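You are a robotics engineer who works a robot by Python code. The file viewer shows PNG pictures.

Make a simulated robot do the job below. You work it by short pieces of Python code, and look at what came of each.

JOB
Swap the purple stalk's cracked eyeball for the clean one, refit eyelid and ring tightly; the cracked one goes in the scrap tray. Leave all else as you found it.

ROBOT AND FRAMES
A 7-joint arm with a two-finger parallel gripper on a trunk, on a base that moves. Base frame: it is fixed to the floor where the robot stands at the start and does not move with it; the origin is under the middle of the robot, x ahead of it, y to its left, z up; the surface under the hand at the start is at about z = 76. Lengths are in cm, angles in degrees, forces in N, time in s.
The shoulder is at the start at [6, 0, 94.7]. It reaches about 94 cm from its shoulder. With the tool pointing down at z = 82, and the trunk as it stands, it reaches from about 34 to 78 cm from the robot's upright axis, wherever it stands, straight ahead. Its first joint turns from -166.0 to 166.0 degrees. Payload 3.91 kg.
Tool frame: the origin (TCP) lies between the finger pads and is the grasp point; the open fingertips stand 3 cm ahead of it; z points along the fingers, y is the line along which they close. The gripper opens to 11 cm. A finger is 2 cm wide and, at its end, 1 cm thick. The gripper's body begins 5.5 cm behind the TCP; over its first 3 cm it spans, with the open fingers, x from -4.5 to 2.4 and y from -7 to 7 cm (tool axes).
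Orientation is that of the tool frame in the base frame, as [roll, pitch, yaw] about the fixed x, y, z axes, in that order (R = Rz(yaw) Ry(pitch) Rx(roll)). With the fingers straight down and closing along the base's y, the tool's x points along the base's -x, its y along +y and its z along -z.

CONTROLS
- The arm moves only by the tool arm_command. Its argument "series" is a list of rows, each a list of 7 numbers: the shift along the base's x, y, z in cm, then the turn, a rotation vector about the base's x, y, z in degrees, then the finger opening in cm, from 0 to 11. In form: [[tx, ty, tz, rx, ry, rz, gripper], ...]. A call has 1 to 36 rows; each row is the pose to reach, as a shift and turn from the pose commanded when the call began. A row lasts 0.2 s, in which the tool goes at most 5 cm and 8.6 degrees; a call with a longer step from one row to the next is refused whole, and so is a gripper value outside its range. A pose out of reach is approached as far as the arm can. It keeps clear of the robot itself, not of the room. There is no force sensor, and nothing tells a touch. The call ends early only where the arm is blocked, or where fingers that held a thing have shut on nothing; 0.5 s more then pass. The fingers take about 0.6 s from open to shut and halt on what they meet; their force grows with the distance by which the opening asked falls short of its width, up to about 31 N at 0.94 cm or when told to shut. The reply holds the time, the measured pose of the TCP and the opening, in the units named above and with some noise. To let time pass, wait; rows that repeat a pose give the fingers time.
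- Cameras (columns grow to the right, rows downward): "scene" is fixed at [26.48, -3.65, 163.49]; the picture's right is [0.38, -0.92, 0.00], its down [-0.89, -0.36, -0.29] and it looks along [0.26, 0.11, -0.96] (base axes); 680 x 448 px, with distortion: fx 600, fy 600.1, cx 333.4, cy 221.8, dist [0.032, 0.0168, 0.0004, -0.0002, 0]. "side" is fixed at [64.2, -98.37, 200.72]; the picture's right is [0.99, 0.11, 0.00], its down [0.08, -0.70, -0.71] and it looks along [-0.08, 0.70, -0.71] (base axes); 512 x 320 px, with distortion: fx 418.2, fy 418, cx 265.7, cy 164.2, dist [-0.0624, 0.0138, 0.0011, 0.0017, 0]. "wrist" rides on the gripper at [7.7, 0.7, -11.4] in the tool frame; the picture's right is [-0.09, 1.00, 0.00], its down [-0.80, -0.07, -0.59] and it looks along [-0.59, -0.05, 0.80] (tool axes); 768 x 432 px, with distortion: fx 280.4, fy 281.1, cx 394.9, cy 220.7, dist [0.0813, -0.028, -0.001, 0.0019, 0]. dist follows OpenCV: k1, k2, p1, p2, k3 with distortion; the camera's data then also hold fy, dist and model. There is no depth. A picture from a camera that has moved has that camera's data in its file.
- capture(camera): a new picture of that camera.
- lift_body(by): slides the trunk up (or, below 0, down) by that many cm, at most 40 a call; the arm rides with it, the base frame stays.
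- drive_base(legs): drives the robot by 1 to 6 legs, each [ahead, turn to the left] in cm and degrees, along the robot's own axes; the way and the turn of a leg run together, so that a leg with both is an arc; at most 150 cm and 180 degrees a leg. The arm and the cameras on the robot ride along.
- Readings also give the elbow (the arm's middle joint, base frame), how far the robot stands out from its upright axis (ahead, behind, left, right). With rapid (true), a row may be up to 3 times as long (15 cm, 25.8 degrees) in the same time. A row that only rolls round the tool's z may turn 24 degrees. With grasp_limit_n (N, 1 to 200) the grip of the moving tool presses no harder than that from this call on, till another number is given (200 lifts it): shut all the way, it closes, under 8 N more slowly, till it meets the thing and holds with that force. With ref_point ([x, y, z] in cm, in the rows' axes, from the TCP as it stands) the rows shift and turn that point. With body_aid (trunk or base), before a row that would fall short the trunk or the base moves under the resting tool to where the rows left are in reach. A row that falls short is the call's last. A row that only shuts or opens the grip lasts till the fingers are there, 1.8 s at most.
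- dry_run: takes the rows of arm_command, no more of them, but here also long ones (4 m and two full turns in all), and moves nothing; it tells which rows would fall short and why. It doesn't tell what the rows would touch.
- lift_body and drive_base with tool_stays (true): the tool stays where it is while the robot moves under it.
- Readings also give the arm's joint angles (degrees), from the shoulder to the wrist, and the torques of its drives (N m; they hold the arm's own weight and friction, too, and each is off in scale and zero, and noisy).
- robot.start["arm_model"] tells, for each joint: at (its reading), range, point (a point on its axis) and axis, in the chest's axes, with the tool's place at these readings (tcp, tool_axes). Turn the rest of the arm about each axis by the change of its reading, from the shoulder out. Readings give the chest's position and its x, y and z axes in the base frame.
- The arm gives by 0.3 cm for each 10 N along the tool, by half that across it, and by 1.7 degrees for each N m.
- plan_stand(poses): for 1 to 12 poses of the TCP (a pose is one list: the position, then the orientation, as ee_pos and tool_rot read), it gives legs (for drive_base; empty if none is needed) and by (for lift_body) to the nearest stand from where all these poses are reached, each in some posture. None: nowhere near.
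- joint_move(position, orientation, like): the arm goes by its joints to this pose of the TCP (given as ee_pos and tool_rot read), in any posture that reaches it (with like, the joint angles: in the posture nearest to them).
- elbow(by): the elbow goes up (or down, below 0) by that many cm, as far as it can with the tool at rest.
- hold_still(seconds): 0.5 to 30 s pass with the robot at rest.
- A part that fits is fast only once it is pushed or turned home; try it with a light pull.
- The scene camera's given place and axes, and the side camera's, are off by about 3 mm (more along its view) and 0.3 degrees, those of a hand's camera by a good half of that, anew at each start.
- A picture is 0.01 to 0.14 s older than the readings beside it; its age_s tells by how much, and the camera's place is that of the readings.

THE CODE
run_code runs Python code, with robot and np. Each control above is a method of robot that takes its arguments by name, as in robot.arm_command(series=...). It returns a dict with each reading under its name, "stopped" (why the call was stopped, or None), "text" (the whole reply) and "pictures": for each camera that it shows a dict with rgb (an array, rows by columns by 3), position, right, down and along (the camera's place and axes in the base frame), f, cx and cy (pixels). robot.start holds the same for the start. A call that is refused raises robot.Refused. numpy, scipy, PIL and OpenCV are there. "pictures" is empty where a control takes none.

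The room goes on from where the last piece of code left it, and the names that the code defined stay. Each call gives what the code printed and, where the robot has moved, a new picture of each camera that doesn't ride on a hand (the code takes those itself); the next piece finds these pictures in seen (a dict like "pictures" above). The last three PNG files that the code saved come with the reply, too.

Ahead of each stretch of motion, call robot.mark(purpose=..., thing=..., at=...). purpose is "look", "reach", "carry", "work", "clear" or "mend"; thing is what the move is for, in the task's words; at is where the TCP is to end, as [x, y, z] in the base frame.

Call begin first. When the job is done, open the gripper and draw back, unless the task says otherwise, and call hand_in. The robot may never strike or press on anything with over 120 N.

Request:
begin()

```text
The code runs in /workdir/runs/start0.
time: 0.0
ee_pos: [42.47, -15.25, 108.97]
tool_rot: [180.0, -0.1, 180.0]
finger_gap: 10.97
joint angles: [15.3, 1.0, -7.6, 100.4, 0.1, 78.6, -22.9]
joint torques: [-0.34, -10.48, 0.85, -8.59, 0.0, 0.11, -0.04]
elbow: [10.25, -1.79, 132.53]
trunk travel left (down, up): [-39.2, 21.8]
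robot x, y, heading: [0.11, 0.16, 0.0]
stands out: [47.5, 25.0, 25.8, 25.8]
chest position: [-0.02, 0.01, 94.55]
chest axes: [[1.0, 0.0, 0.0], [0.0, 1.0, 0.0], [0.0, 0.0, 1.0]]
at 0 s; pictures: scene, side
```

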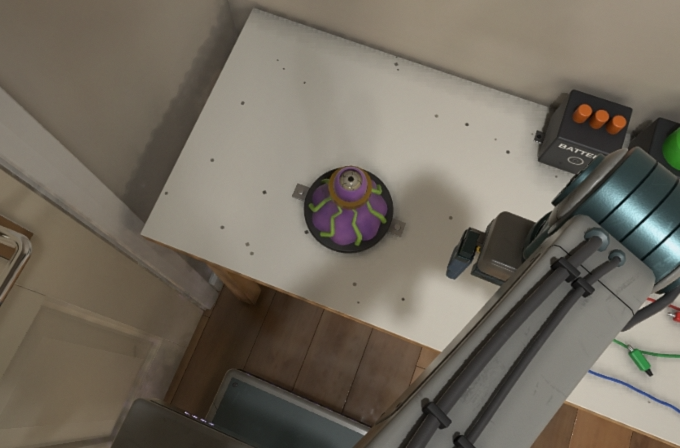

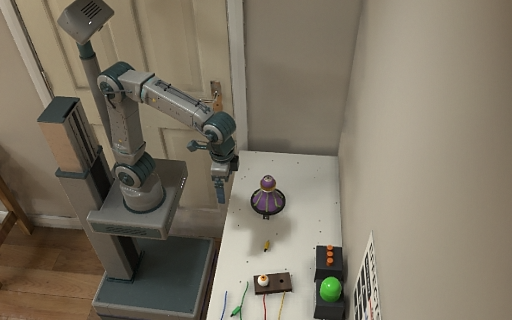

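```python
from PIL import Image
import cv2
print(robot.start.keys())
print(robot.start['arm_model'])
def sv(a,name,box=None,s=1):
    im=Image.fromarray(a)
    if box: im=im.crop(box)
    im=im.resize((int(im.width*s),int(im.height*s)),Image.BICUBIC)
    im.save(name)
P={}
for c in ['scene','side','wrist']:
    r=robot.capture(camera=c); P[c]=r['pictures'][c]
    print({k:v for k,v in P[c].items() if k!='rgb'})
sv(P['scene']['rgb'],'a.png',(270,140,430,280),6)
sv(P['side']['rgb'],'b.png',(190,140,380,320),5)
sv(P['wrist']['rgb'],'c.png',None,2)
```

```text
dict_keys(['stopped', 'text', 'time', 'ee_pos', 'tool_rot', 'finger_gap', 'joint angles', 'joint torques', 'elbow', 'trunk travel left (down, up)', 'robot x, y, heading', 'stands out', 'chest position', 'chest axes', 'pictures', 'arm_model'])
{'at': [15.27, 0.99, -7.64, 100.37, 0.13, 78.64, -22.93], 'range': [[-164.0, 164.0], [-84.0, 118.0], [-147.0, 147.0], [2.0, 147.0], [-164.0, 164.0], [-115.0, 115.0], [-172.0, 172.0]], 'point': [[6.0, 0.0, -15.99], [6.0, 0.0, 0.01], [6.19, -0.06, 11.4], [10.11, -1.65, 37.94], [20.91, -6.21, 39.44], [42.4, -15.3, 34.75], [42.4, -15.3, 27.75]], 'axis': [[0.0, 0.0, -1.0], [0.2633, 0.9647, 0.0], [0.0166, -0.0046, 0.9999], [0.3892, 0.9211, -0.0023], [0.9029, -0.382, -0.1969], [0.3897, 0.921, 0.0], [0.0001, 0.0, -1.0]], 'slides': [False, False, False, False, False, False, False], 'tcp': [42.4, -15.3, 14.25], 'tool_axes': [[-1.0, 0.0, -0.0001], [0.0, 1.0, 0.0], [0.0001, 0.0, -1.0]]}
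{'position': array([ 26.48,  -3.65, 163.49]), 'right': array([ 0.3806, -0.9247,  0.    ]), 'down': array([-0.8861, -0.3647, -0.2861]), 'along': array([ 0.2646,  0.1089, -0.9582]), 'f': 600.0, 'cx': 333.4, 'cy': 221.8, 'fy': 600.1, 'dist': array([ 0.032 ,  0.0168,  0.0004, -0.0002,  0.    ]), 'model': 'radial', 'age_s': 0.037}
{'position': array([ 64.2 , -98.37, 200.72]), 'right': array([0.9942, 0.1078, 0.    ]), 'down': array([ 0.0763, -0.7043, -0.7057]), 'along': array([-0.076 ,  0.7016, -0.7085]), 'f': 418.2, 'cx': 265.7, 'cy': 164.2, 'fy': 418.0, 'dist': array([-0.0624,  0.0138,  0.0011,  0.0017,  0.    ]), 'model': 'radial', 'age_s': 0.033}
{'position': array([ 34.81, -14.54, 120.55]), 'right': array([8.840e-02, 9.961e-01, 5.000e-04]), 'down': array([ 0.8019, -0.0715,  0.5932]), 'along': array([ 0.5909, -0.0521, -0.805 ]), 'f': 280.4, 'cx': 394.9, 'cy': 220.7, 'fy': 281.1, 'dist': array([ 0.0813, -0.028 , -0.001 ,  0.0019,  0.    ]), 'model': 'radial', 'age_s': 0.05}
at 0 s; pictures: a.png, b.png, c.png
```

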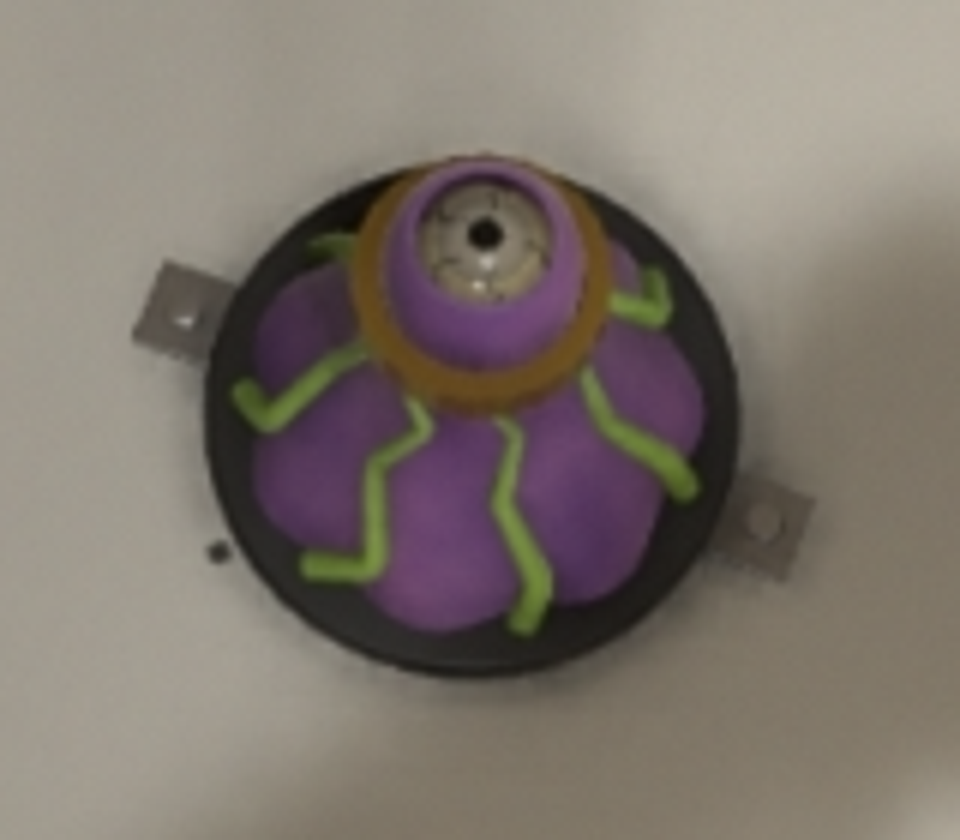

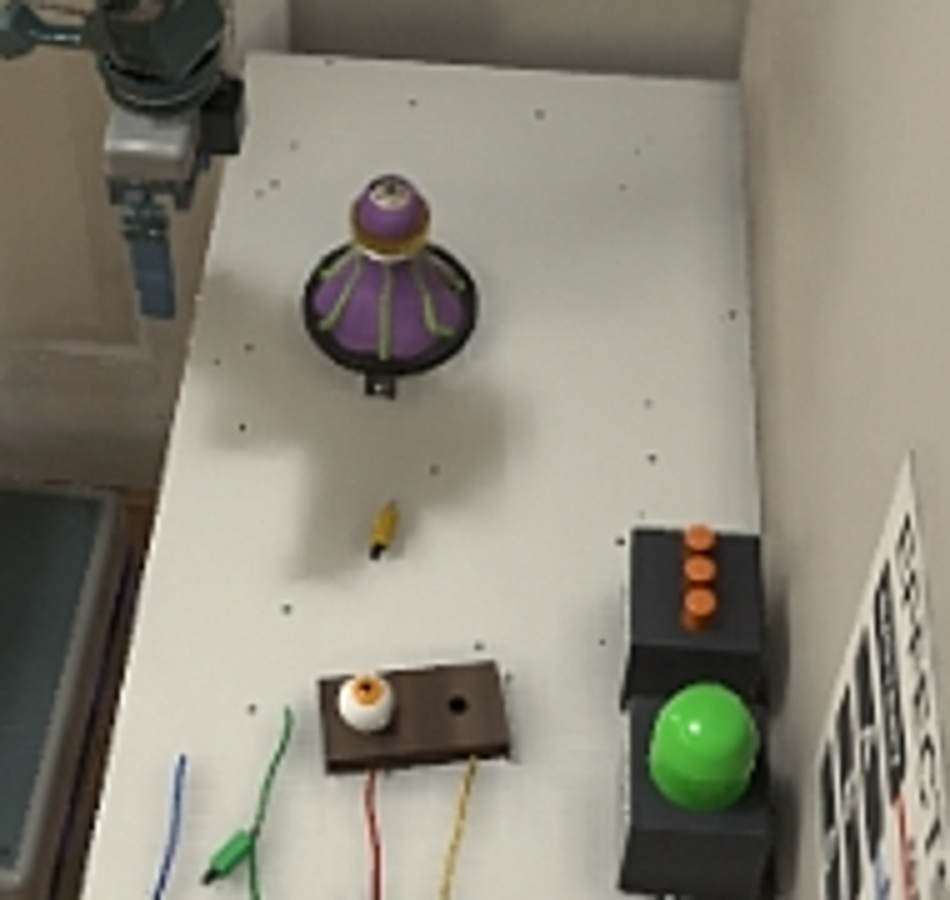

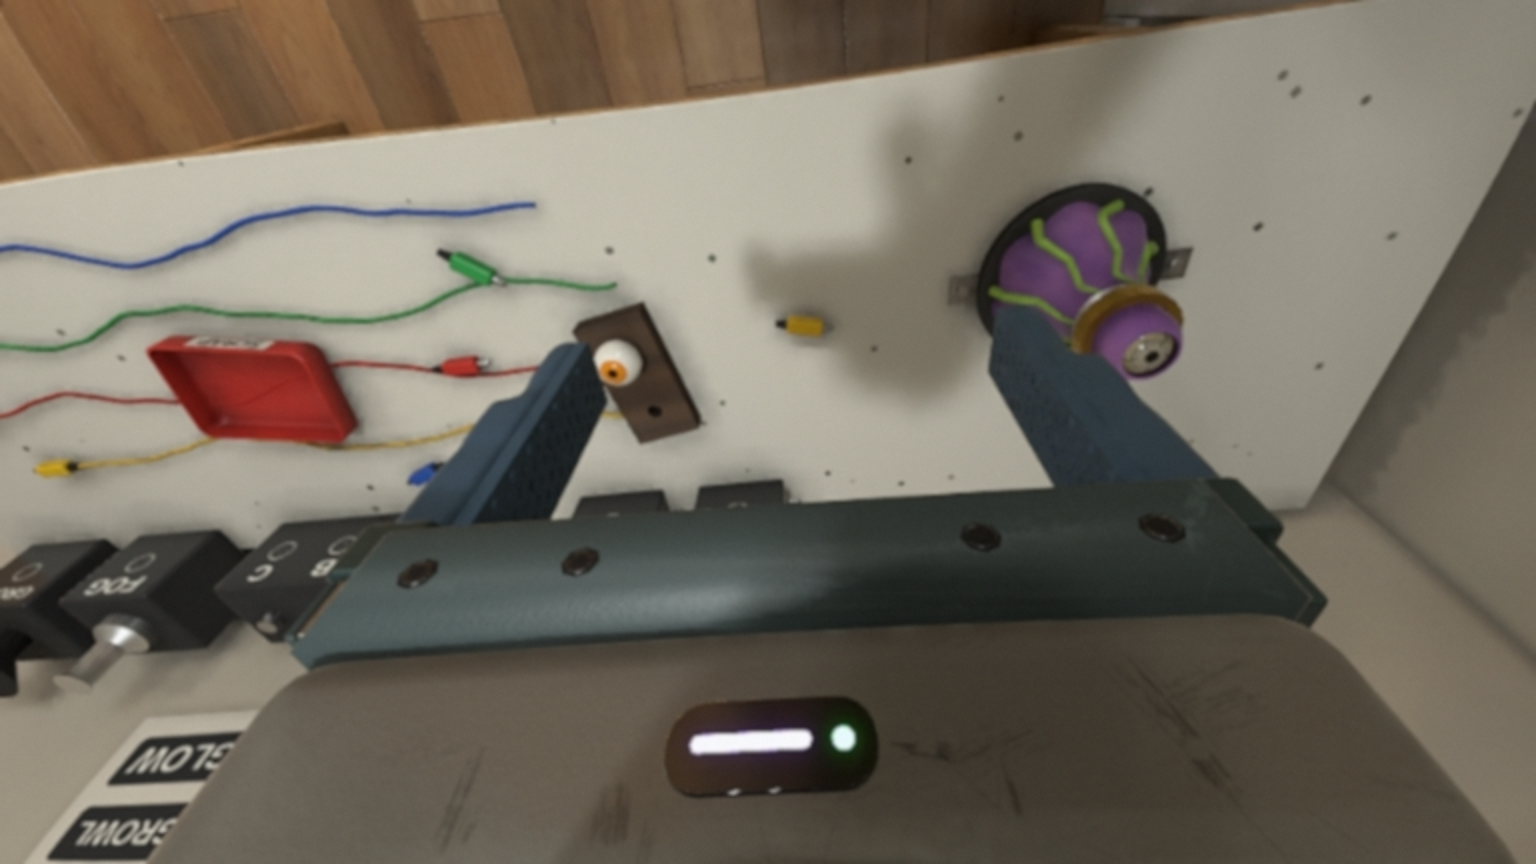

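```python
from scipy.spatial.transform import Rotation as Rot
def cap(c,n=6):
    acc=None
    ps=[]
    for i in range(n):
        p=robot.capture(camera=c)['pictures'][c]; ps.append(p)
        acc=p['rgb'].astype(float) if acc is None else acc+p['rgb']
    q=dict(p); q['rgb']=(acc/n).round().astype(np.uint8)
    for k in ['position','right','down','along']: q[k]=np.mean([x[k] for x in ps],0)
    return q
def KD(p): return np.array([[p['f'],0,p['cx']],[0,p['fy'],p['cy']],[0,0,1.]]),np.array(p['dist'],float)
def RM(p): return np.array([p['right'],p['down'],p['along']])
def ray(p,u,v):
    K,D=KD(p); x=cv2.undistortPointsIter(np.array([[[u,v]]],float),K,D,None,None,(3,100,1e-8))[0,0]
    d=RM(p).T@np.array([x[0],x[1],1]); return np.array(p['position']),d/np.linalg.norm(d)
def atz(p,u,v,z):
    o,d=ray(p,u,v); return o+d*(z-o[2])/d[2]
def proj(p,X):
    X=np.atleast_2d(X).astype(float); K,D=KD(p)
    Y=(X-p['position'])@RM(p).T
    return cv2.projectPoints(Y,np.zeros(3),np.zeros(3),K,D)[0][:,0]
def tri(obs):
    A=np.zeros((3,3));b=np.zeros(3)
    for p,u,v in obs:
        o,d=ray(p,u,v);M=np.eye(3)-np.outer(d,d);A+=M;b+=M@o
    X=np.linalg.solve(A,b)
    return X,[ (proj(p,X)[0]-[u,v]).round(1) for p,u,v in obs]
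def crop(p,name,box,s,curves=None):
    im=Image.fromarray(p['rgb']).crop(box); im=im.resize((im.width*s,im.height*s),Image.LANCZOS)
    a=np.array(im)
    if curves:
        for c in curves:
            uv=(proj(p,c)-box[:2]+0.5)*s-0.5
            for q in uv: cv2.circle(a,(int(round(q[0])),int(round(q[1]))),1,(0,255,255),-1)
    if name: Image.fromarray(a).save(name)
    return a
def un(box,s,x,y): return (box[0]+(x+.5)/s-.5, box[1]+(y+.5)/s-.5)
def circ(c,r,n=48):
    t=np.linspace(0,2*np.pi,n,endpoint=False); return np.c_[c[0]+r*np.cos(t),c[1]+r*np.sin(t),np.full(n,c[2])]
P0={c:cap(c,8) for c in ['scene','side','wrist']}
crop(P0['scene'],'a.png',(315,155,390,220),14)
crop(P0['side'],'b.png',(243,168,293,223),18)
crop(P0['wrist'],'c.png',(500,110,610,200),10)
print(robot.capture(camera='side')['time'])
```

```text
Traceback (most recent call last):
  File "code2", line 45, in <module>
    print(robot.capture(camera='side')['time'])
          ~~~~~~~~~~~~~~~~~~~~~~~~~~~~^^^^^^^^
KeyError: 'time'
at 0 s; pictures: a.png, b.png, c.png
```

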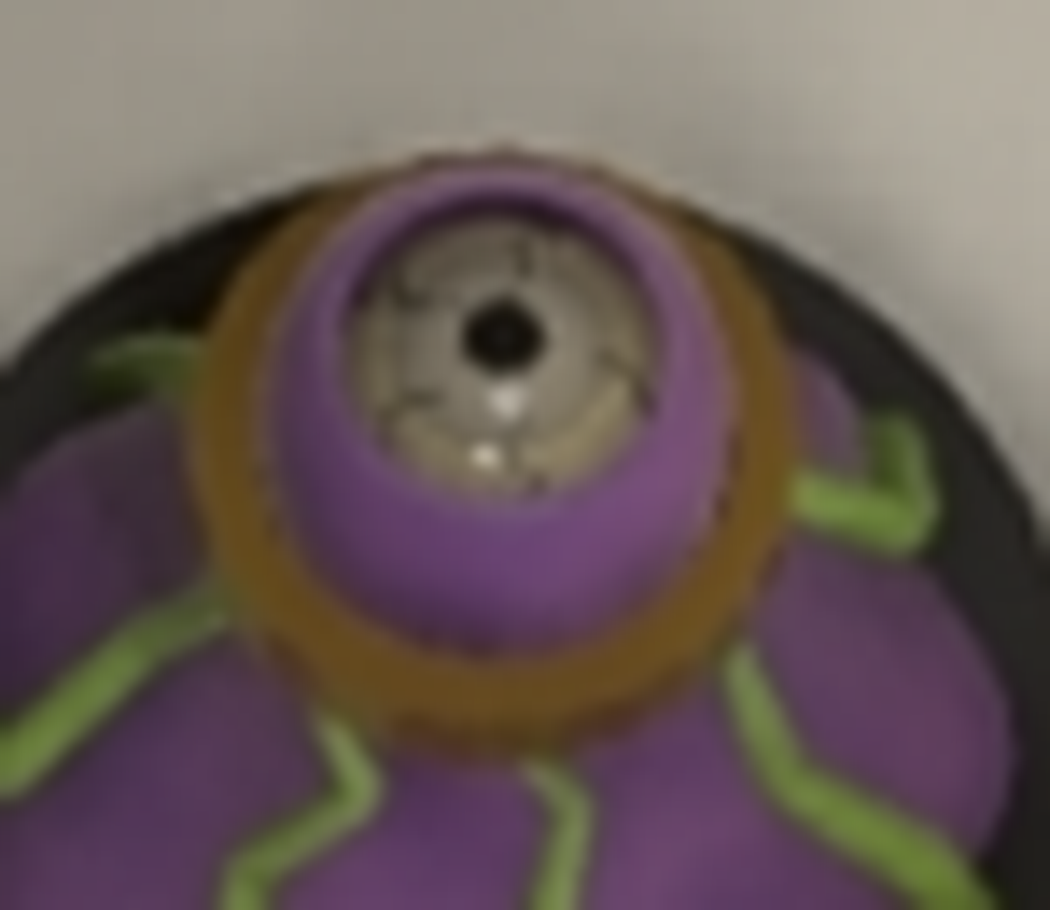

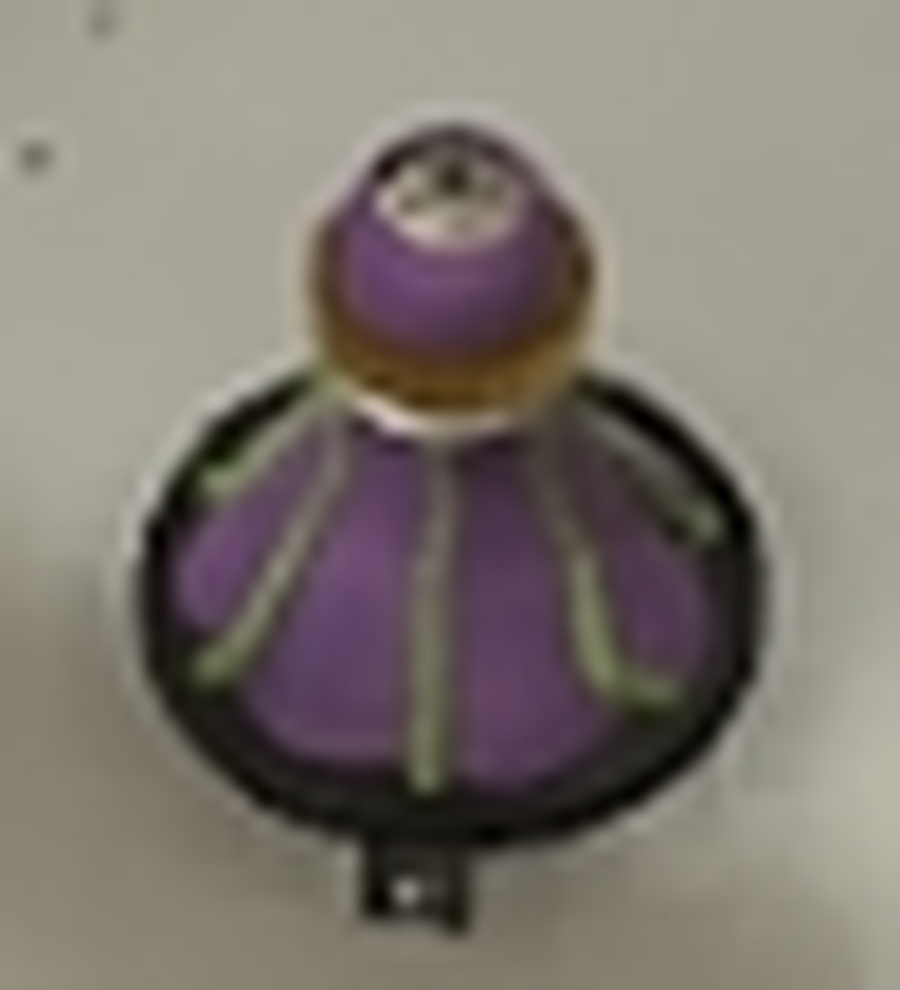

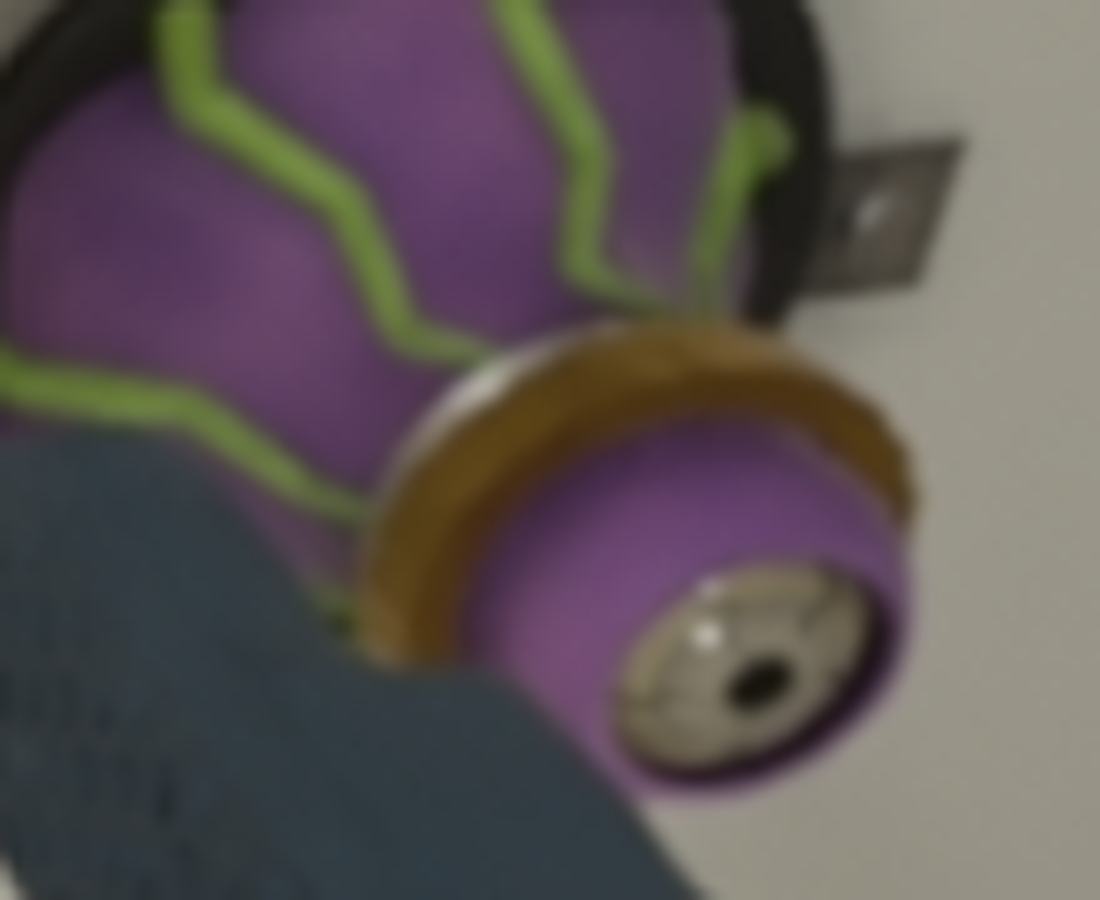

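```python
bs=(315,155,390,220);bd=(243,168,293,223);bw=(500,110,610,200)
pup=[(P0['scene'],*un(bs,14,502,336)),(P0['side'],*un(bd,18,453,178)),(P0['wrist'],*un(bw,10,759,685))]
print(tri(pup)); print(tri([pup[0],pup[2]]))
from scipy import ndimage as ni
def specks(p,th=14):
    g=p['rgb'].astype(float).mean(2)
    bg=ni.median_filter(g,size=13)
    d=ni.gaussian_filter(bg-g,0.6)
    lab,n=ni.label(d>th*0.6)
    out=[]
    for i,sl in enumerate(ni.find_objects(lab)):
        m=lab==i+1
        if d[m].max()<th or m.sum()>90: continue
        cy,cx=ni.center_of_mass(np.clip(d,0,None)*m)
        y,x=int(round(cy)),int(round(cx))
        if y<8 or x<8 or y>g.shape[0]-9 or x>g.shape[1]-9: continue
        rr=max(4,np.sqrt(m.sum()/np.pi)+3)
        yy,xx=np.mgrid[-8:9,-8:9]; ring=(np.hypot(yy,xx)>rr)&(np.hypot(yy,xx)<rr+2)
        pt=p['rgb'][y-8:y+9,x-8:x+9][ring].astype(float)
        if len(pt)==0 or pt.mean(1).std()>7 or pt.mean()<95: continue
        X=atz(p,cx,cy,76)
        if 35<X[0]<95: out.append((cx,cy,X[0],X[1],d[m].max()))
    return np.array(out)
SP={c:specks(P0[c]) for c in P0}
for c in SP: print(c);print(SP[c][np.argsort(SP[c][:,3])].round(1))
crop(P0['wrist'],'c.png',(270,135,370,235),10)
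crop(P0['wrist'],'b.png',(50,150,200,240),8)
sv(P0['wrist']['rgb'][::-1,::-1].copy(),'a.png',None,2)
```

```text
(array([53.42416145,  5.31182205, 89.33878077]), [array([-2.1, -1.7]), array([-0.7, -0.2]), array([-4.1,  1.2])])
(array([52.69458209,  4.87326485, 90.63292357]), [array([-0.8,  0.8]), array([-0.7,  1.2])])
scene
[[ 5.075e+02  1.516e+02  7.170e+01 -1.460e+01  8.870e+01]
 [ 4.951e+02  1.390e+02  7.300e+01 -1.220e+01  3.500e+01]
 [ 4.502e+02  2.174e+02  5.810e+01 -9.900e+00  4.240e+01]
 [ 4.026e+02  2.989e+02  4.360e+01 -7.600e+00  6.300e+01]
 [ 4.665e+02  1.240e+02  7.380e+01 -7.100e+00  9.150e+01]
 [ 4.360e+02  1.155e+02  7.330e+01 -2.200e+00  5.520e+01]
 [ 3.579e+02  3.020e+02  4.070e+01 -1.700e+00  3.460e+01]
 [ 3.542e+02  2.838e+02  4.300e+01 -2.000e-01  4.430e+01]
 [ 2.513e+02  2.530e+02  4.140e+01  1.580e+01  5.510e+01]
 [ 2.470e+02  2.439e+02  4.250e+01  1.700e+01  5.680e+01]
 [ 2.640e+02  1.919e+02  5.100e+01  1.800e+01  9.030e+01]
 [ 3.041e+02  8.220e+01  7.080e+01  1.980e+01  4.060e+01]
 [ 2.219e+02  2.269e+02  4.350e+01  2.160e+01  6.650e+01]
 [ 2.832e+02  6.830e+01  7.180e+01  2.390e+01  3.540e+01]
 [ 2.771e+02  5.970e+01  7.290e+01  2.550e+01  2.900e+01]
 [ 2.422e+02  1.026e+02  6.360e+01  2.750e+01  6.570e+01]
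 [ 2.118e+02  1.597e+02  5.280e+01  2.780e+01  6.400e+01]]
side
[[239.9 281.4  48.2 -30.1  57.5]
 [276.4 233.5  58.5  -9.6  20.2]
 [320.  231.4  74.1  -7.   48.7]
 [319.1 220.3  73.7  -2.   23.5]
 [239.3 209.2  43.4   0.   22.9]
 [241.4 178.4  41.9  16.   17.9]
 [244.5 176.4  42.9  17.2  24.1]
 [314.  177.   71.2  19.9  14.6]
 [248.4 168.6  43.9  21.8  16.5]
 [297.5 162.5  64.1  27.6  22.8]
 [272.2 160.2  53.3  27.8  26.9]]
wrist
[[ 1.280e+01  2.240e+02  6.200e+01 -8.970e+01  4.100e+01]
 [ 6.020e+01  1.786e+02  5.370e+01 -7.330e+01  4.370e+01]
 [ 3.043e+02  1.248e+02  4.780e+01 -2.990e+01  7.090e+01]
 [ 3.556e+02  1.287e+02  4.910e+01 -2.200e+01  7.400e+01]
 [ 3.394e+02  2.160e+01  3.570e+01 -2.170e+01  1.540e+01]
 [ 4.135e+02  2.361e+02  7.180e+01 -1.400e+01  4.630e+01]
 [ 4.366e+02  1.739e+02  5.810e+01 -9.300e+00  2.860e+01]
 [ 4.537e+02  7.970e+01  4.360e+01 -6.900e+00  4.720e+01]
 [ 4.750e+02  2.380e+02  7.340e+01 -1.400e+00  3.030e+01]
 [ 5.000e+02  4.890e+01  4.060e+01 -1.000e+00  2.760e+01]
 [ 5.087e+02  6.760e+01  4.290e+01  5.000e-01  3.860e+01]
 [ 6.410e+02  3.710e+01  4.130e+01  1.650e+01  4.970e+01]
 [ 6.475e+02  4.550e+01  4.230e+01  1.770e+01  5.020e+01]
 [ 6.286e+02  1.130e+02  5.090e+01  1.880e+01  7.110e+01]
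 [ 6.824e+02  4.960e+01  4.330e+01  2.240e+01  5.720e+01]
 [ 6.591e+02  1.826e+02  6.350e+01  2.840e+01  4.490e+01]
 [ 6.955e+02  1.176e+02  5.260e+01  2.860e+01  4.510e+01]]
at 0 s; pictures: c.png, b.png, a.png
```

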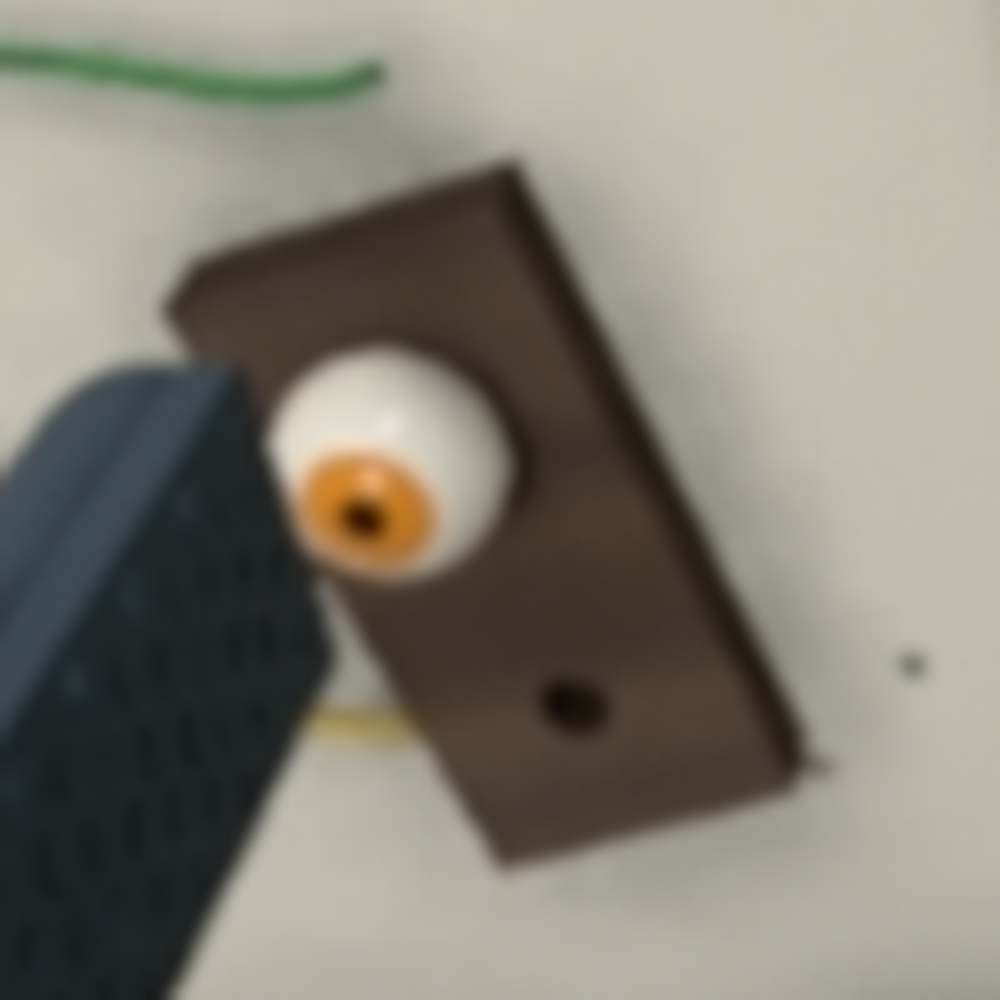

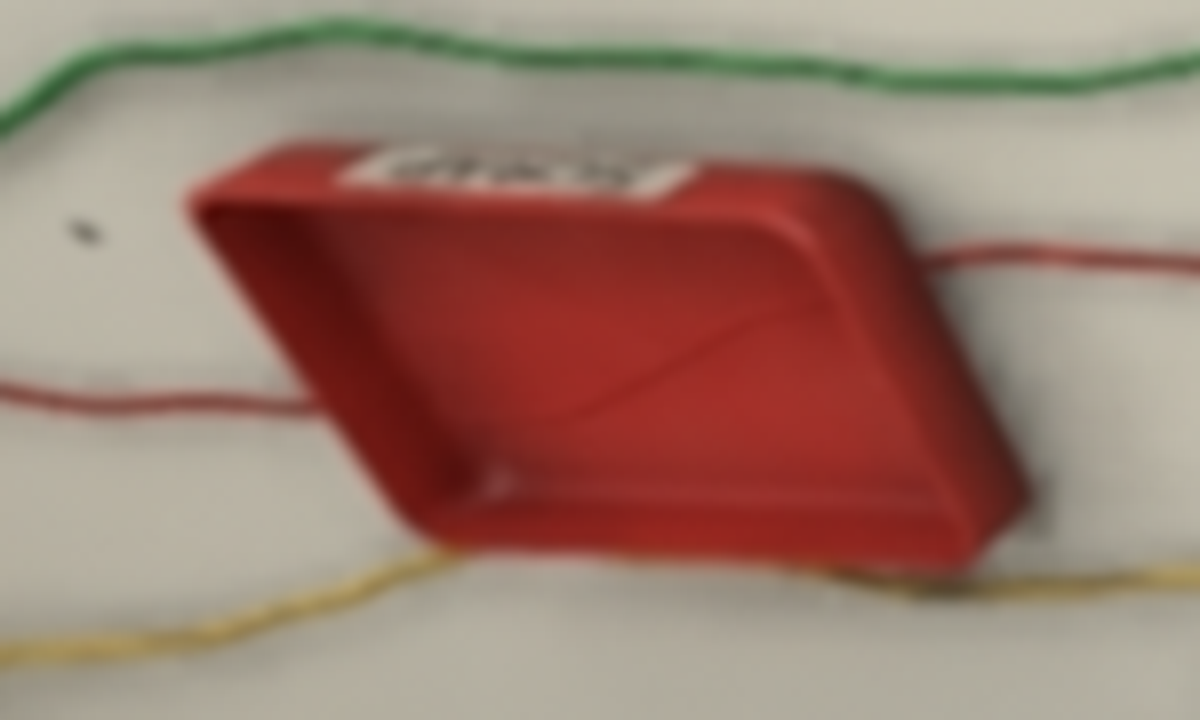

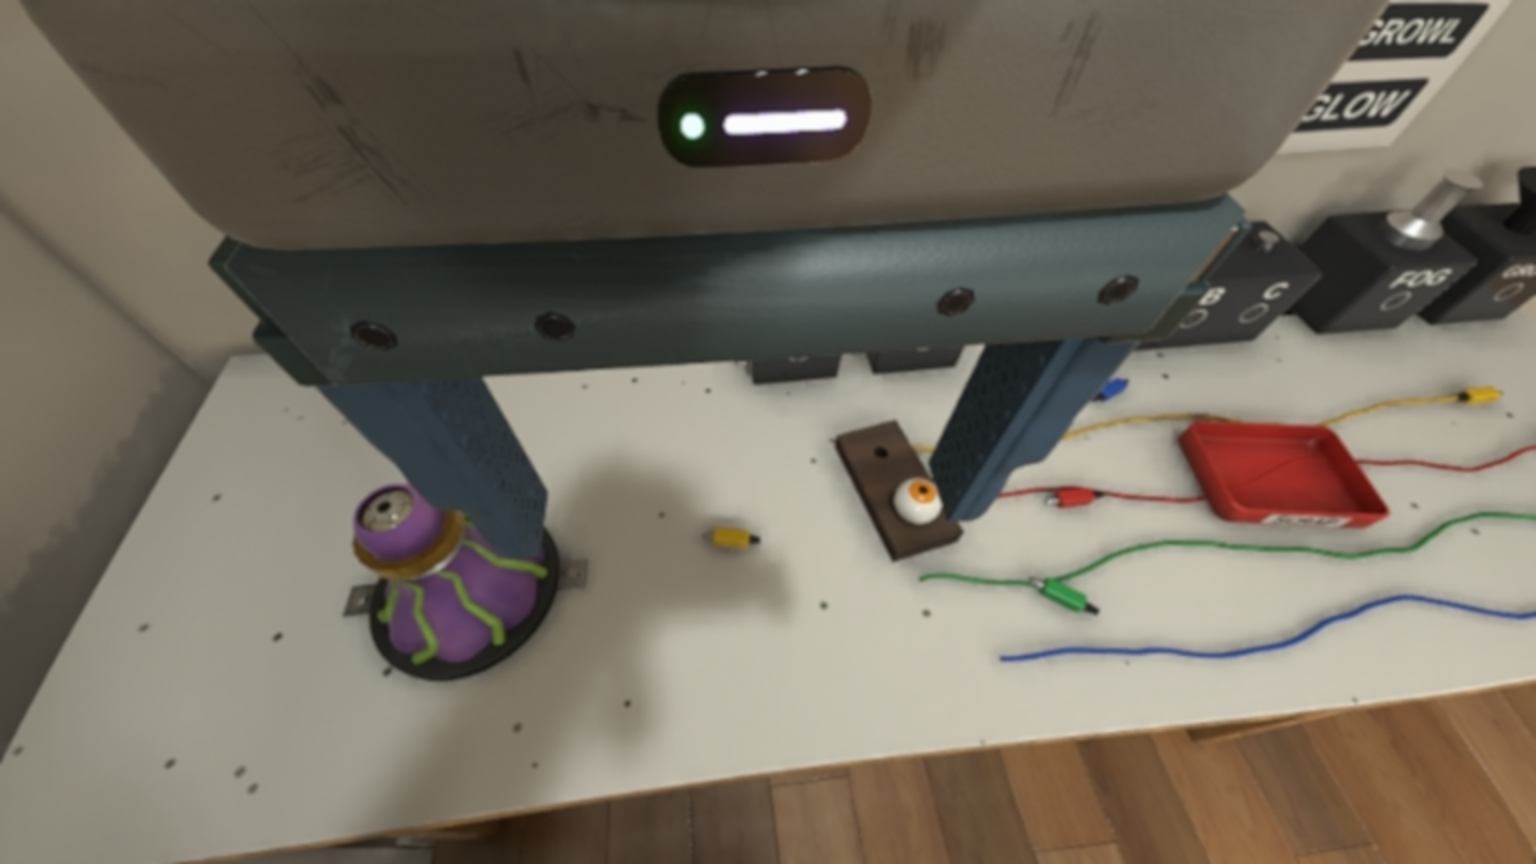

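```python
np.set_printoptions(suppress=True,precision=3,linewidth=160)
from scipy.optimize import least_squares
print(robot.capture(camera='wrist').keys(), robot.capture(camera='wrist')['text'])
for i in range(3):
    p=robot.capture(camera='wrist')['pictures']['wrist'];print(p['position'],p['along'])
def corr(p,x):
    q=dict(p);R=RM(p);U,_,Vt=np.linalg.svd(R);R=U@Vt
    q['position']=np.array(p['position'])+R.T@x[:3]
    R2=Rot.from_rotvec(np.radians(x[3:6])).as_matrix()@R
    q['right'],q['down'],q['along']=R2
    return q
views=[(c,P0[c],SP[c]) for c in P0]
CX={c:np.zeros(6) for c in P0}; ZT=76
def bundle(views,extra=[]):
    global CX,ZT,LM,VX
    lm=[];obs=[]
    for vi,(c,p,S) in enumerate(views):
        q=corr(p,CX[c])
        for s in S:
            X=atz(q,s[0],s[1],ZT)[:2]
            d=[np.linalg.norm(X-l) for l in lm]
            if d and min(d)<1.0: j=int(np.argmin(d))
            else: lm.append(X);j=len(lm)-1
            obs.append((vi,j,s[0],s[1]))
    cnt=np.bincount([o[1] for o in obs]);keep=[j for j in range(len(lm)) if cnt[j]>1]
    obs=np.array([(vi,keep.index(j),u,v) for vi,j,u,v in obs if j in keep]);lm=np.array([lm[j] for j in keep])
    cs=['scene','side','wrist'];nv=len(views)
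    E0=[tri([(corr(views[vi][1],CX[views[vi][0]]),u,v) for vi,u,v in e])[0] for e in extra]
    def unp(x):
        return x[:18].reshape(3,6),x[18],x[19:19+6*nv].reshape(nv,6),x[19+6*nv:19+6*nv+lm.size].reshape(-1,2),x[19+6*nv+lm.size:].reshape(-1,3)
    def f(x):
        C,z,V,L,E=unp(x);r=[]
        Q=[corr(p,C[cs.index(c)]+V[vi]) for vi,(c,p,S) in enumerate(views)]
        for vi in range(nv):
            o=obs[obs[:,0]==vi]
            if len(o): r+=list(((proj(Q[vi],np.c_[L[o[:,1].astype(int)],np.full(len(o),z)])-o[:,2:])/0.25).ravel())
        for e,X in zip(extra,E):
            for vi,u,v in e: r+=list((proj(Q[vi],X)[0]-[u,v])/0.4)
        f.n=len(r)
        r+=list(C[0]/[.3,.3,.5,.3,.3,.3])+list(C[1]/[.3,.3,.5,.3,.3,.3])+list(C[2]/[.18,.18,.25,.18,.18,.18])+[(z-76)/0.5]
        for vi,(c,p,S) in enumerate(views): r+=list(V[vi]/(np.array([.04,.04,.04,.07,.07,.07]) if c=='wrist' else 1e-3))
        return np.array(r)
    x0=np.r_[np.concatenate([CX[c] for c in cs]),ZT,np.zeros(6*nv),lm.ravel(),np.ravel(E0)]
    s=least_squares(f,x0,loss='soft_l1',f_scale=2)
    C,ZT,VX,LM,E=unp(s.x);CX={c:C[i] for i,c in enumerate(cs)}
    sd=np.sqrt(np.diag(np.linalg.inv(s.jac.T@s.jac)))
    print('rms',np.sqrt(np.mean(s.fun[:f.n]**2)),'n',f.n,'ZT',ZT,sd[18]);print(C);print('sd',sd[12:18]);print('E',E,unp(sd)[4])
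    return E
extra=[[(i,u,v) for i,(p,u,v) in enumerate(pup)]]
E=bundle(views,extra)
Q0={c:corr(P0[c],CX[c]) for c in P0}
ax=E[0]
cv=[circ([ax[0],ax[1],ax[2]-3.4],2.9),circ([ax[0],ax[1],ax[2]-4.4],2.9),circ([ax[0],ax[1],ax[2]-.4],1.5),circ([ax[0],ax[1],ax[2]-3.4],2.25),circ([ax[0],ax[1],ZT],6.7)]
crop(Q0['scene'],'a.png',(300,155,400,260),10,cv)
crop(Q0['side'],'b.png',bd,18,cv)
crop(Q0['wrist'],'c.png',(480,85,610,200),8,cv)
```

```text
dict_keys(['stopped', 'text', 'taken', 'pictures']) taken
[ 34.81 -14.54 120.55] [ 0.591 -0.052 -0.805]
[ 34.81 -14.54 120.55] [ 0.591 -0.052 -0.805]
[ 34.81 -14.54 120.55] [ 0.591 -0.052 -0.805]
rms 0.21383991156573104 n 82 ZT 76.16376228351442 0.2847917107800829
[[-0.199 -0.113  0.003 -0.026  0.139  0.097]
 [-0.081 -0.055 -0.022 -0.101  0.146  0.125]
 [-0.086 -0.006  0.109  0.04   0.053 -0.038]]
sd [0.167 0.159 0.207 0.129 0.131 0.129]
E [[53.201  5.376 89.611]] [[0.222 0.228 0.27 ]]
at 0 s; pictures: a.png, b.png, c.png
```

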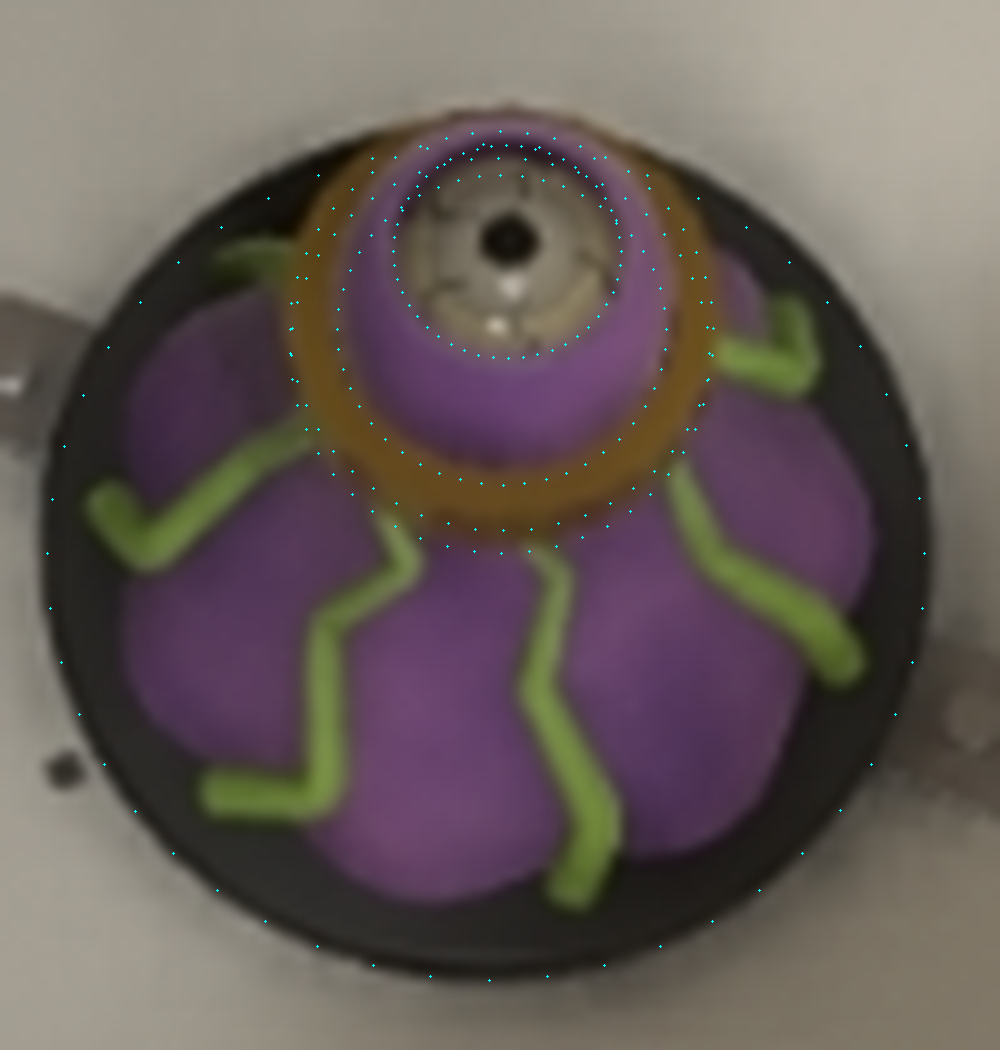

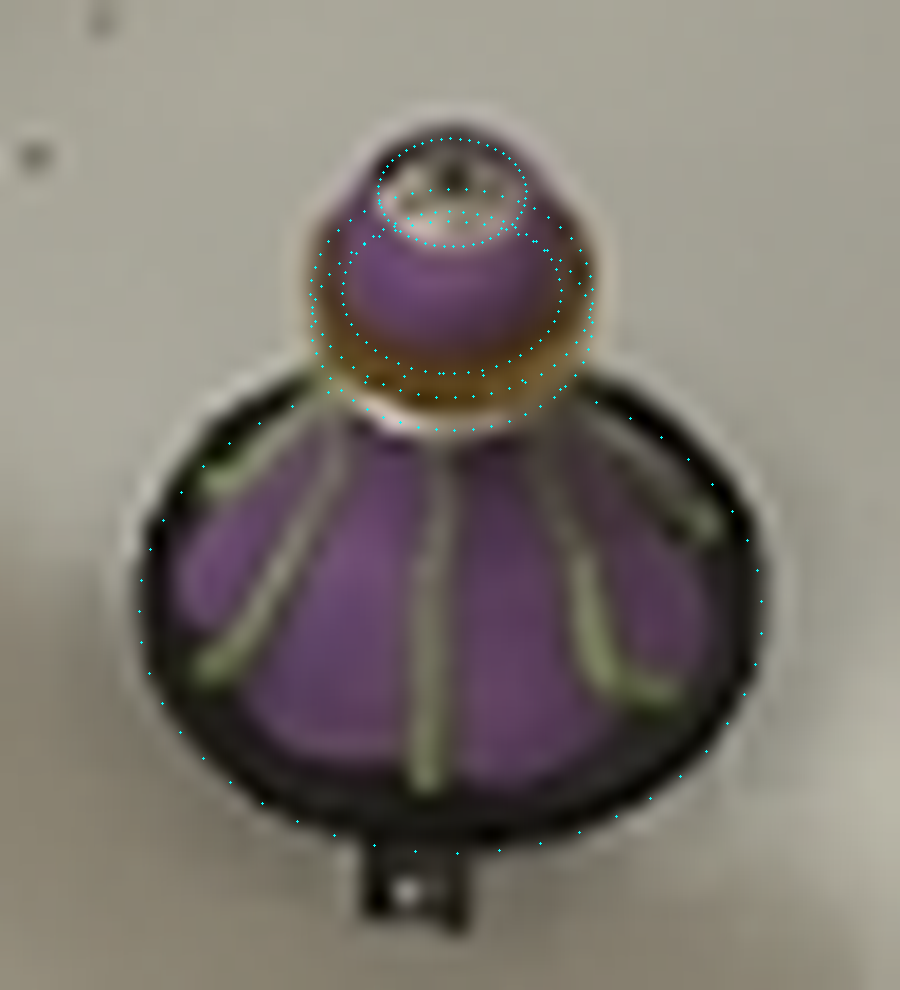

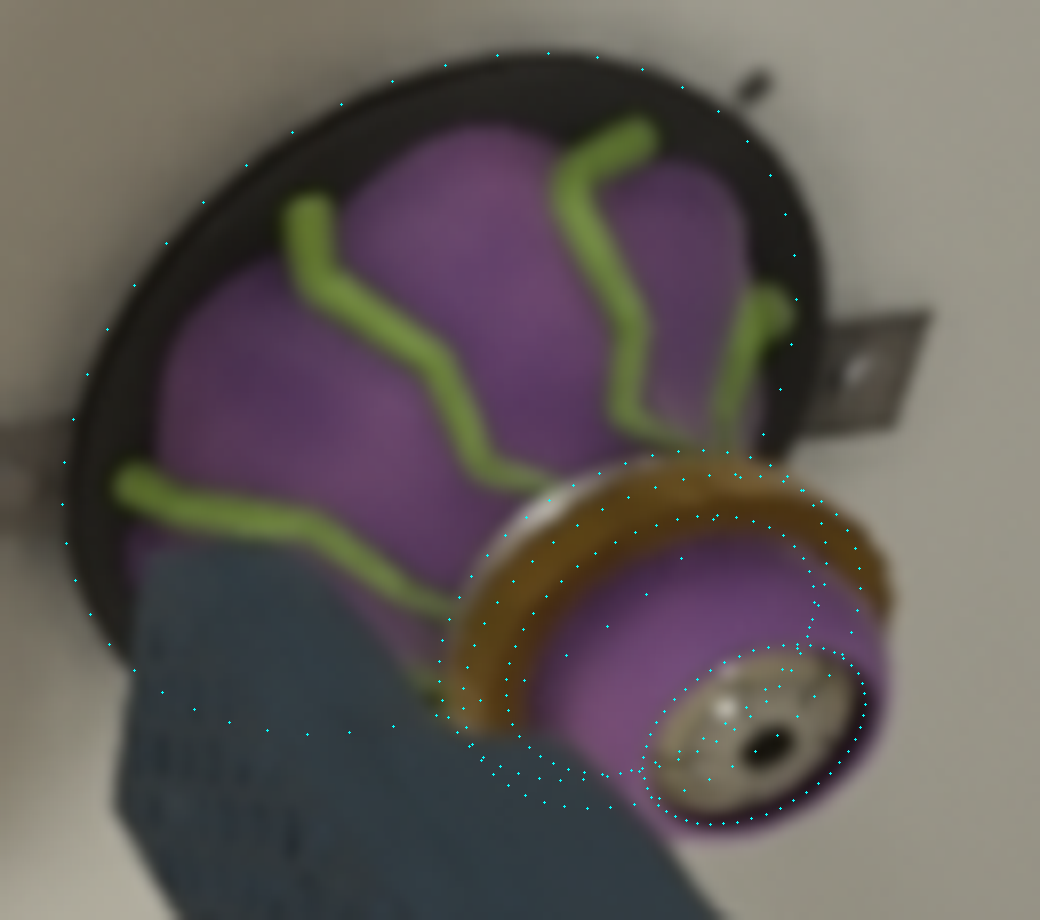

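```python
CMD=dict(p=np.array([42.44,-15.27,108.95]),yaw=0.,g=11.)
LOG=[]
def path(wps,v=3.6,w=7.5,blend=2.0,minrows=2,ease=True):
    """wps: list of (x,y,z,yaw,grip); flowing rows relative to CMD"""
    W=np.array([[*CMD['p'],CMD['yaw'],CMD['g']]]+[list(a) for a in wps],float)
    d=np.diff(W,axis=0)
    T=np.maximum(np.maximum(np.linalg.norm(d[:,:3],axis=1)/v,np.abs(d[:,3])/w),1e-3)
    t=np.r_[0,np.cumsum(T)]
    s=np.linspace(0,t[-1],801); D=np.stack([np.interp(s,t,W[:,k]) for k in range(5)],1)
    if len(wps)>1 and blend>0:
        k=int(min(200,blend/v/(s[1]-s[0])))
        if k>0:
            Dp=np.r_[2*D[0]-D[k:0:-1],D,2*D[-1]-D[-2:-k-2:-1]]
            D=np.stack([np.convolve(Dp[:,j],np.ones(2*k+1)/(2*k+1),'valid') for j in range(5)],1)
    n=max(minrows,int(np.ceil(t[-1]+(1.2 if ease else 0))))
    wt=np.ones(n)
    if ease and n>=3: wt[0]=.5;wt[-1]=.4
    u=np.cumsum(wt)/wt.sum()*t[-1]
    R=np.stack([np.interp(u,s,D[:,k]) for k in range(5)],1);R[-1]=W[-1]
    return [[*(r[:3]-W[0,:3]).round(4).tolist(),0,0,round(float(r[3]-W[0,3]),3),round(float(np.clip(r[4],0,11)),3)] for r in R],W[-1]
def show(r):
    print('stopped',r['stopped'],'t',r['time'],'pos',r['ee_pos'],'rot',r['tool_rot'],'gap',r['finger_gap']);print('  q',r['joint angles'],'tau',r['joint torques'],'cmd',CMD)
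def go(wps,kw={},**k):
    global last
    rows,e=path(wps,**k)
    r=robot.arm_command(series=rows,**kw);last=r
    CMD.update(p=e[:3].copy(),yaw=float(e[3]),g=float(e[4]))
    LOG.append((dict(CMD),{a:b for a,b in r.items() if a!='pictures'}))
    show(r)
    if r['stopped']: print(r['text'])
    return r
d=np.array([53.2,5.4,88.9])-CMD['p']
print(robot.dry_run(series=[[d[0],d[1],d[2]+8,0,0,-140,8],[*d,0,0,-140,8],[*d,0,0,0,8],[*d,0,0,160,8]])['text'])
for nm,uv,z in [('clean',un((270,135),10,392,463),79.5),('hole',un((270,135),10,574,705),77.8),('tray',un((50,150),8,590,385),79)]:
    print(nm,atz(Q0['wrist'],*uv,z))
print(tri([(Q0['wrist'],*un((270,135),10,364,517)),(Q0['side'],*un((190,140),5,366,688))]))
print(tri([(Q0['wrist'],*un((270,135),10,574,705)),(Q0['side'],*un((190,140),5,458,705))]))
```

```text
every row is in reach
clean [ 55.683 -30.621  79.5  ]
hole [ 61.621 -29.379  77.8  ]
tray [ 56.612 -61.963  79.   ]
(array([ 55.563, -30.543,  81.488]), [array([-0., -0.]), array([ 0., -0.])])
(array([ 61.401, -29.24 ,  78.178]), [array([0.1, 0.1]), array([-0.,  0.])])
at 0 s; pictures: scene, side
```

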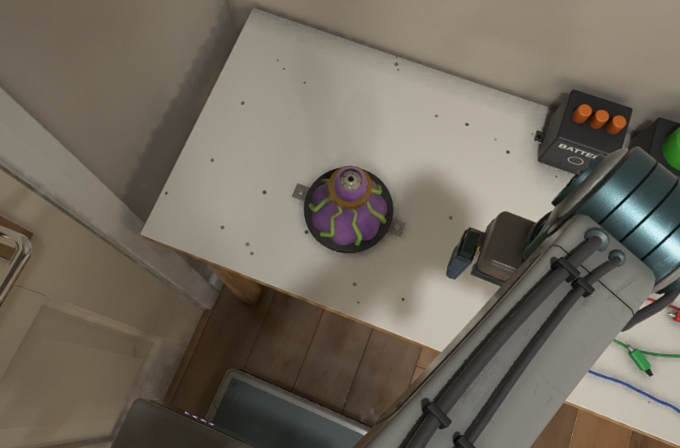

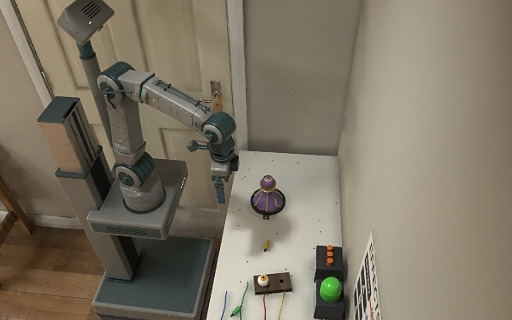

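```python
robot.mark(purpose='reach',thing='ring',at=[53.2,5.4,88.9])
r=go([(53.2,5.4,100,-125,8.5),(53.2,5.4,95,-140,8.5)])
print(r['pictures'].keys())
W1=cap('wrist',6);print(W1['position'],W1['along'])
sv(W1['rgb'],'a.png',None,2)
```

```text
stopped None t 4.5 pos [53.09, 5.35, 94.9] rot [180.0, 0.3, 39.8] gap 8.41
  q [-11.2, 18.0, -5.7, 102.2, 1.9, 60.2, 145.1] tau [-0.21, -16.9, 0.59, -7.97, 0.06, 0.02, -0.05] cmd {'p': array([53.2,  5.4, 95. ]), 'yaw': -140.0, 'g': 8.5}
dict_keys([])
[ 59.59   9.75 106.42] [-0.492 -0.341 -0.801]
at 4 s; pictures: scene, side, a.png
```

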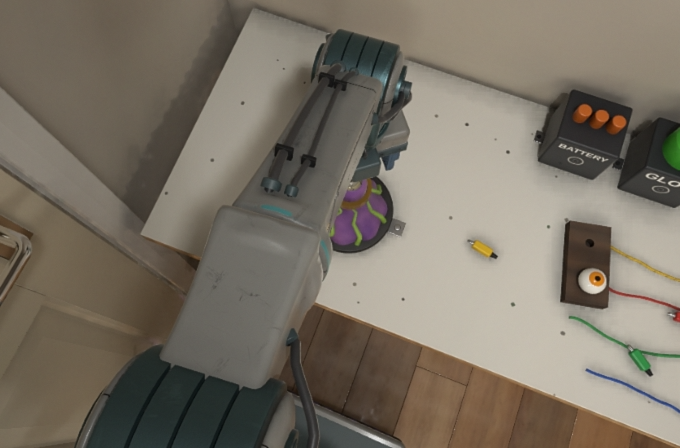

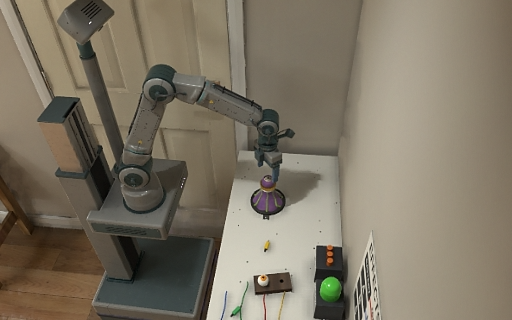

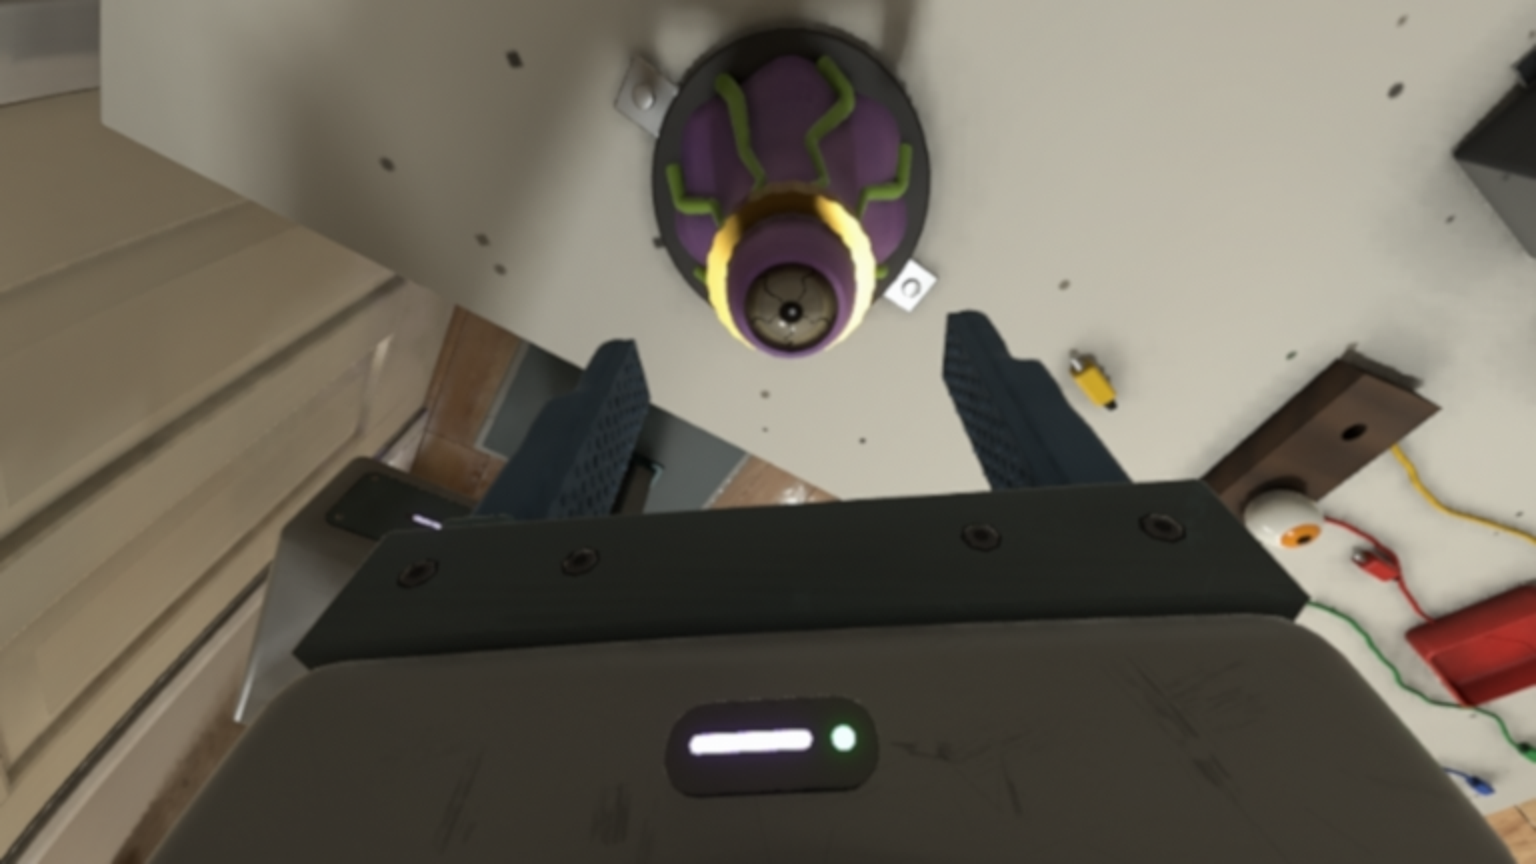

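```python
S1=cap('scene',6);D1=cap('side',6)
b1=(345,85,447,187)
crop(W1,'a.png',b1,10)
crop(S1,'b.png',(550,215,630,315),10)
crop(W1,'c.png',(595,165,730,285),8)
```

```text
at 4 s; pictures: a.png, b.png, c.png
```

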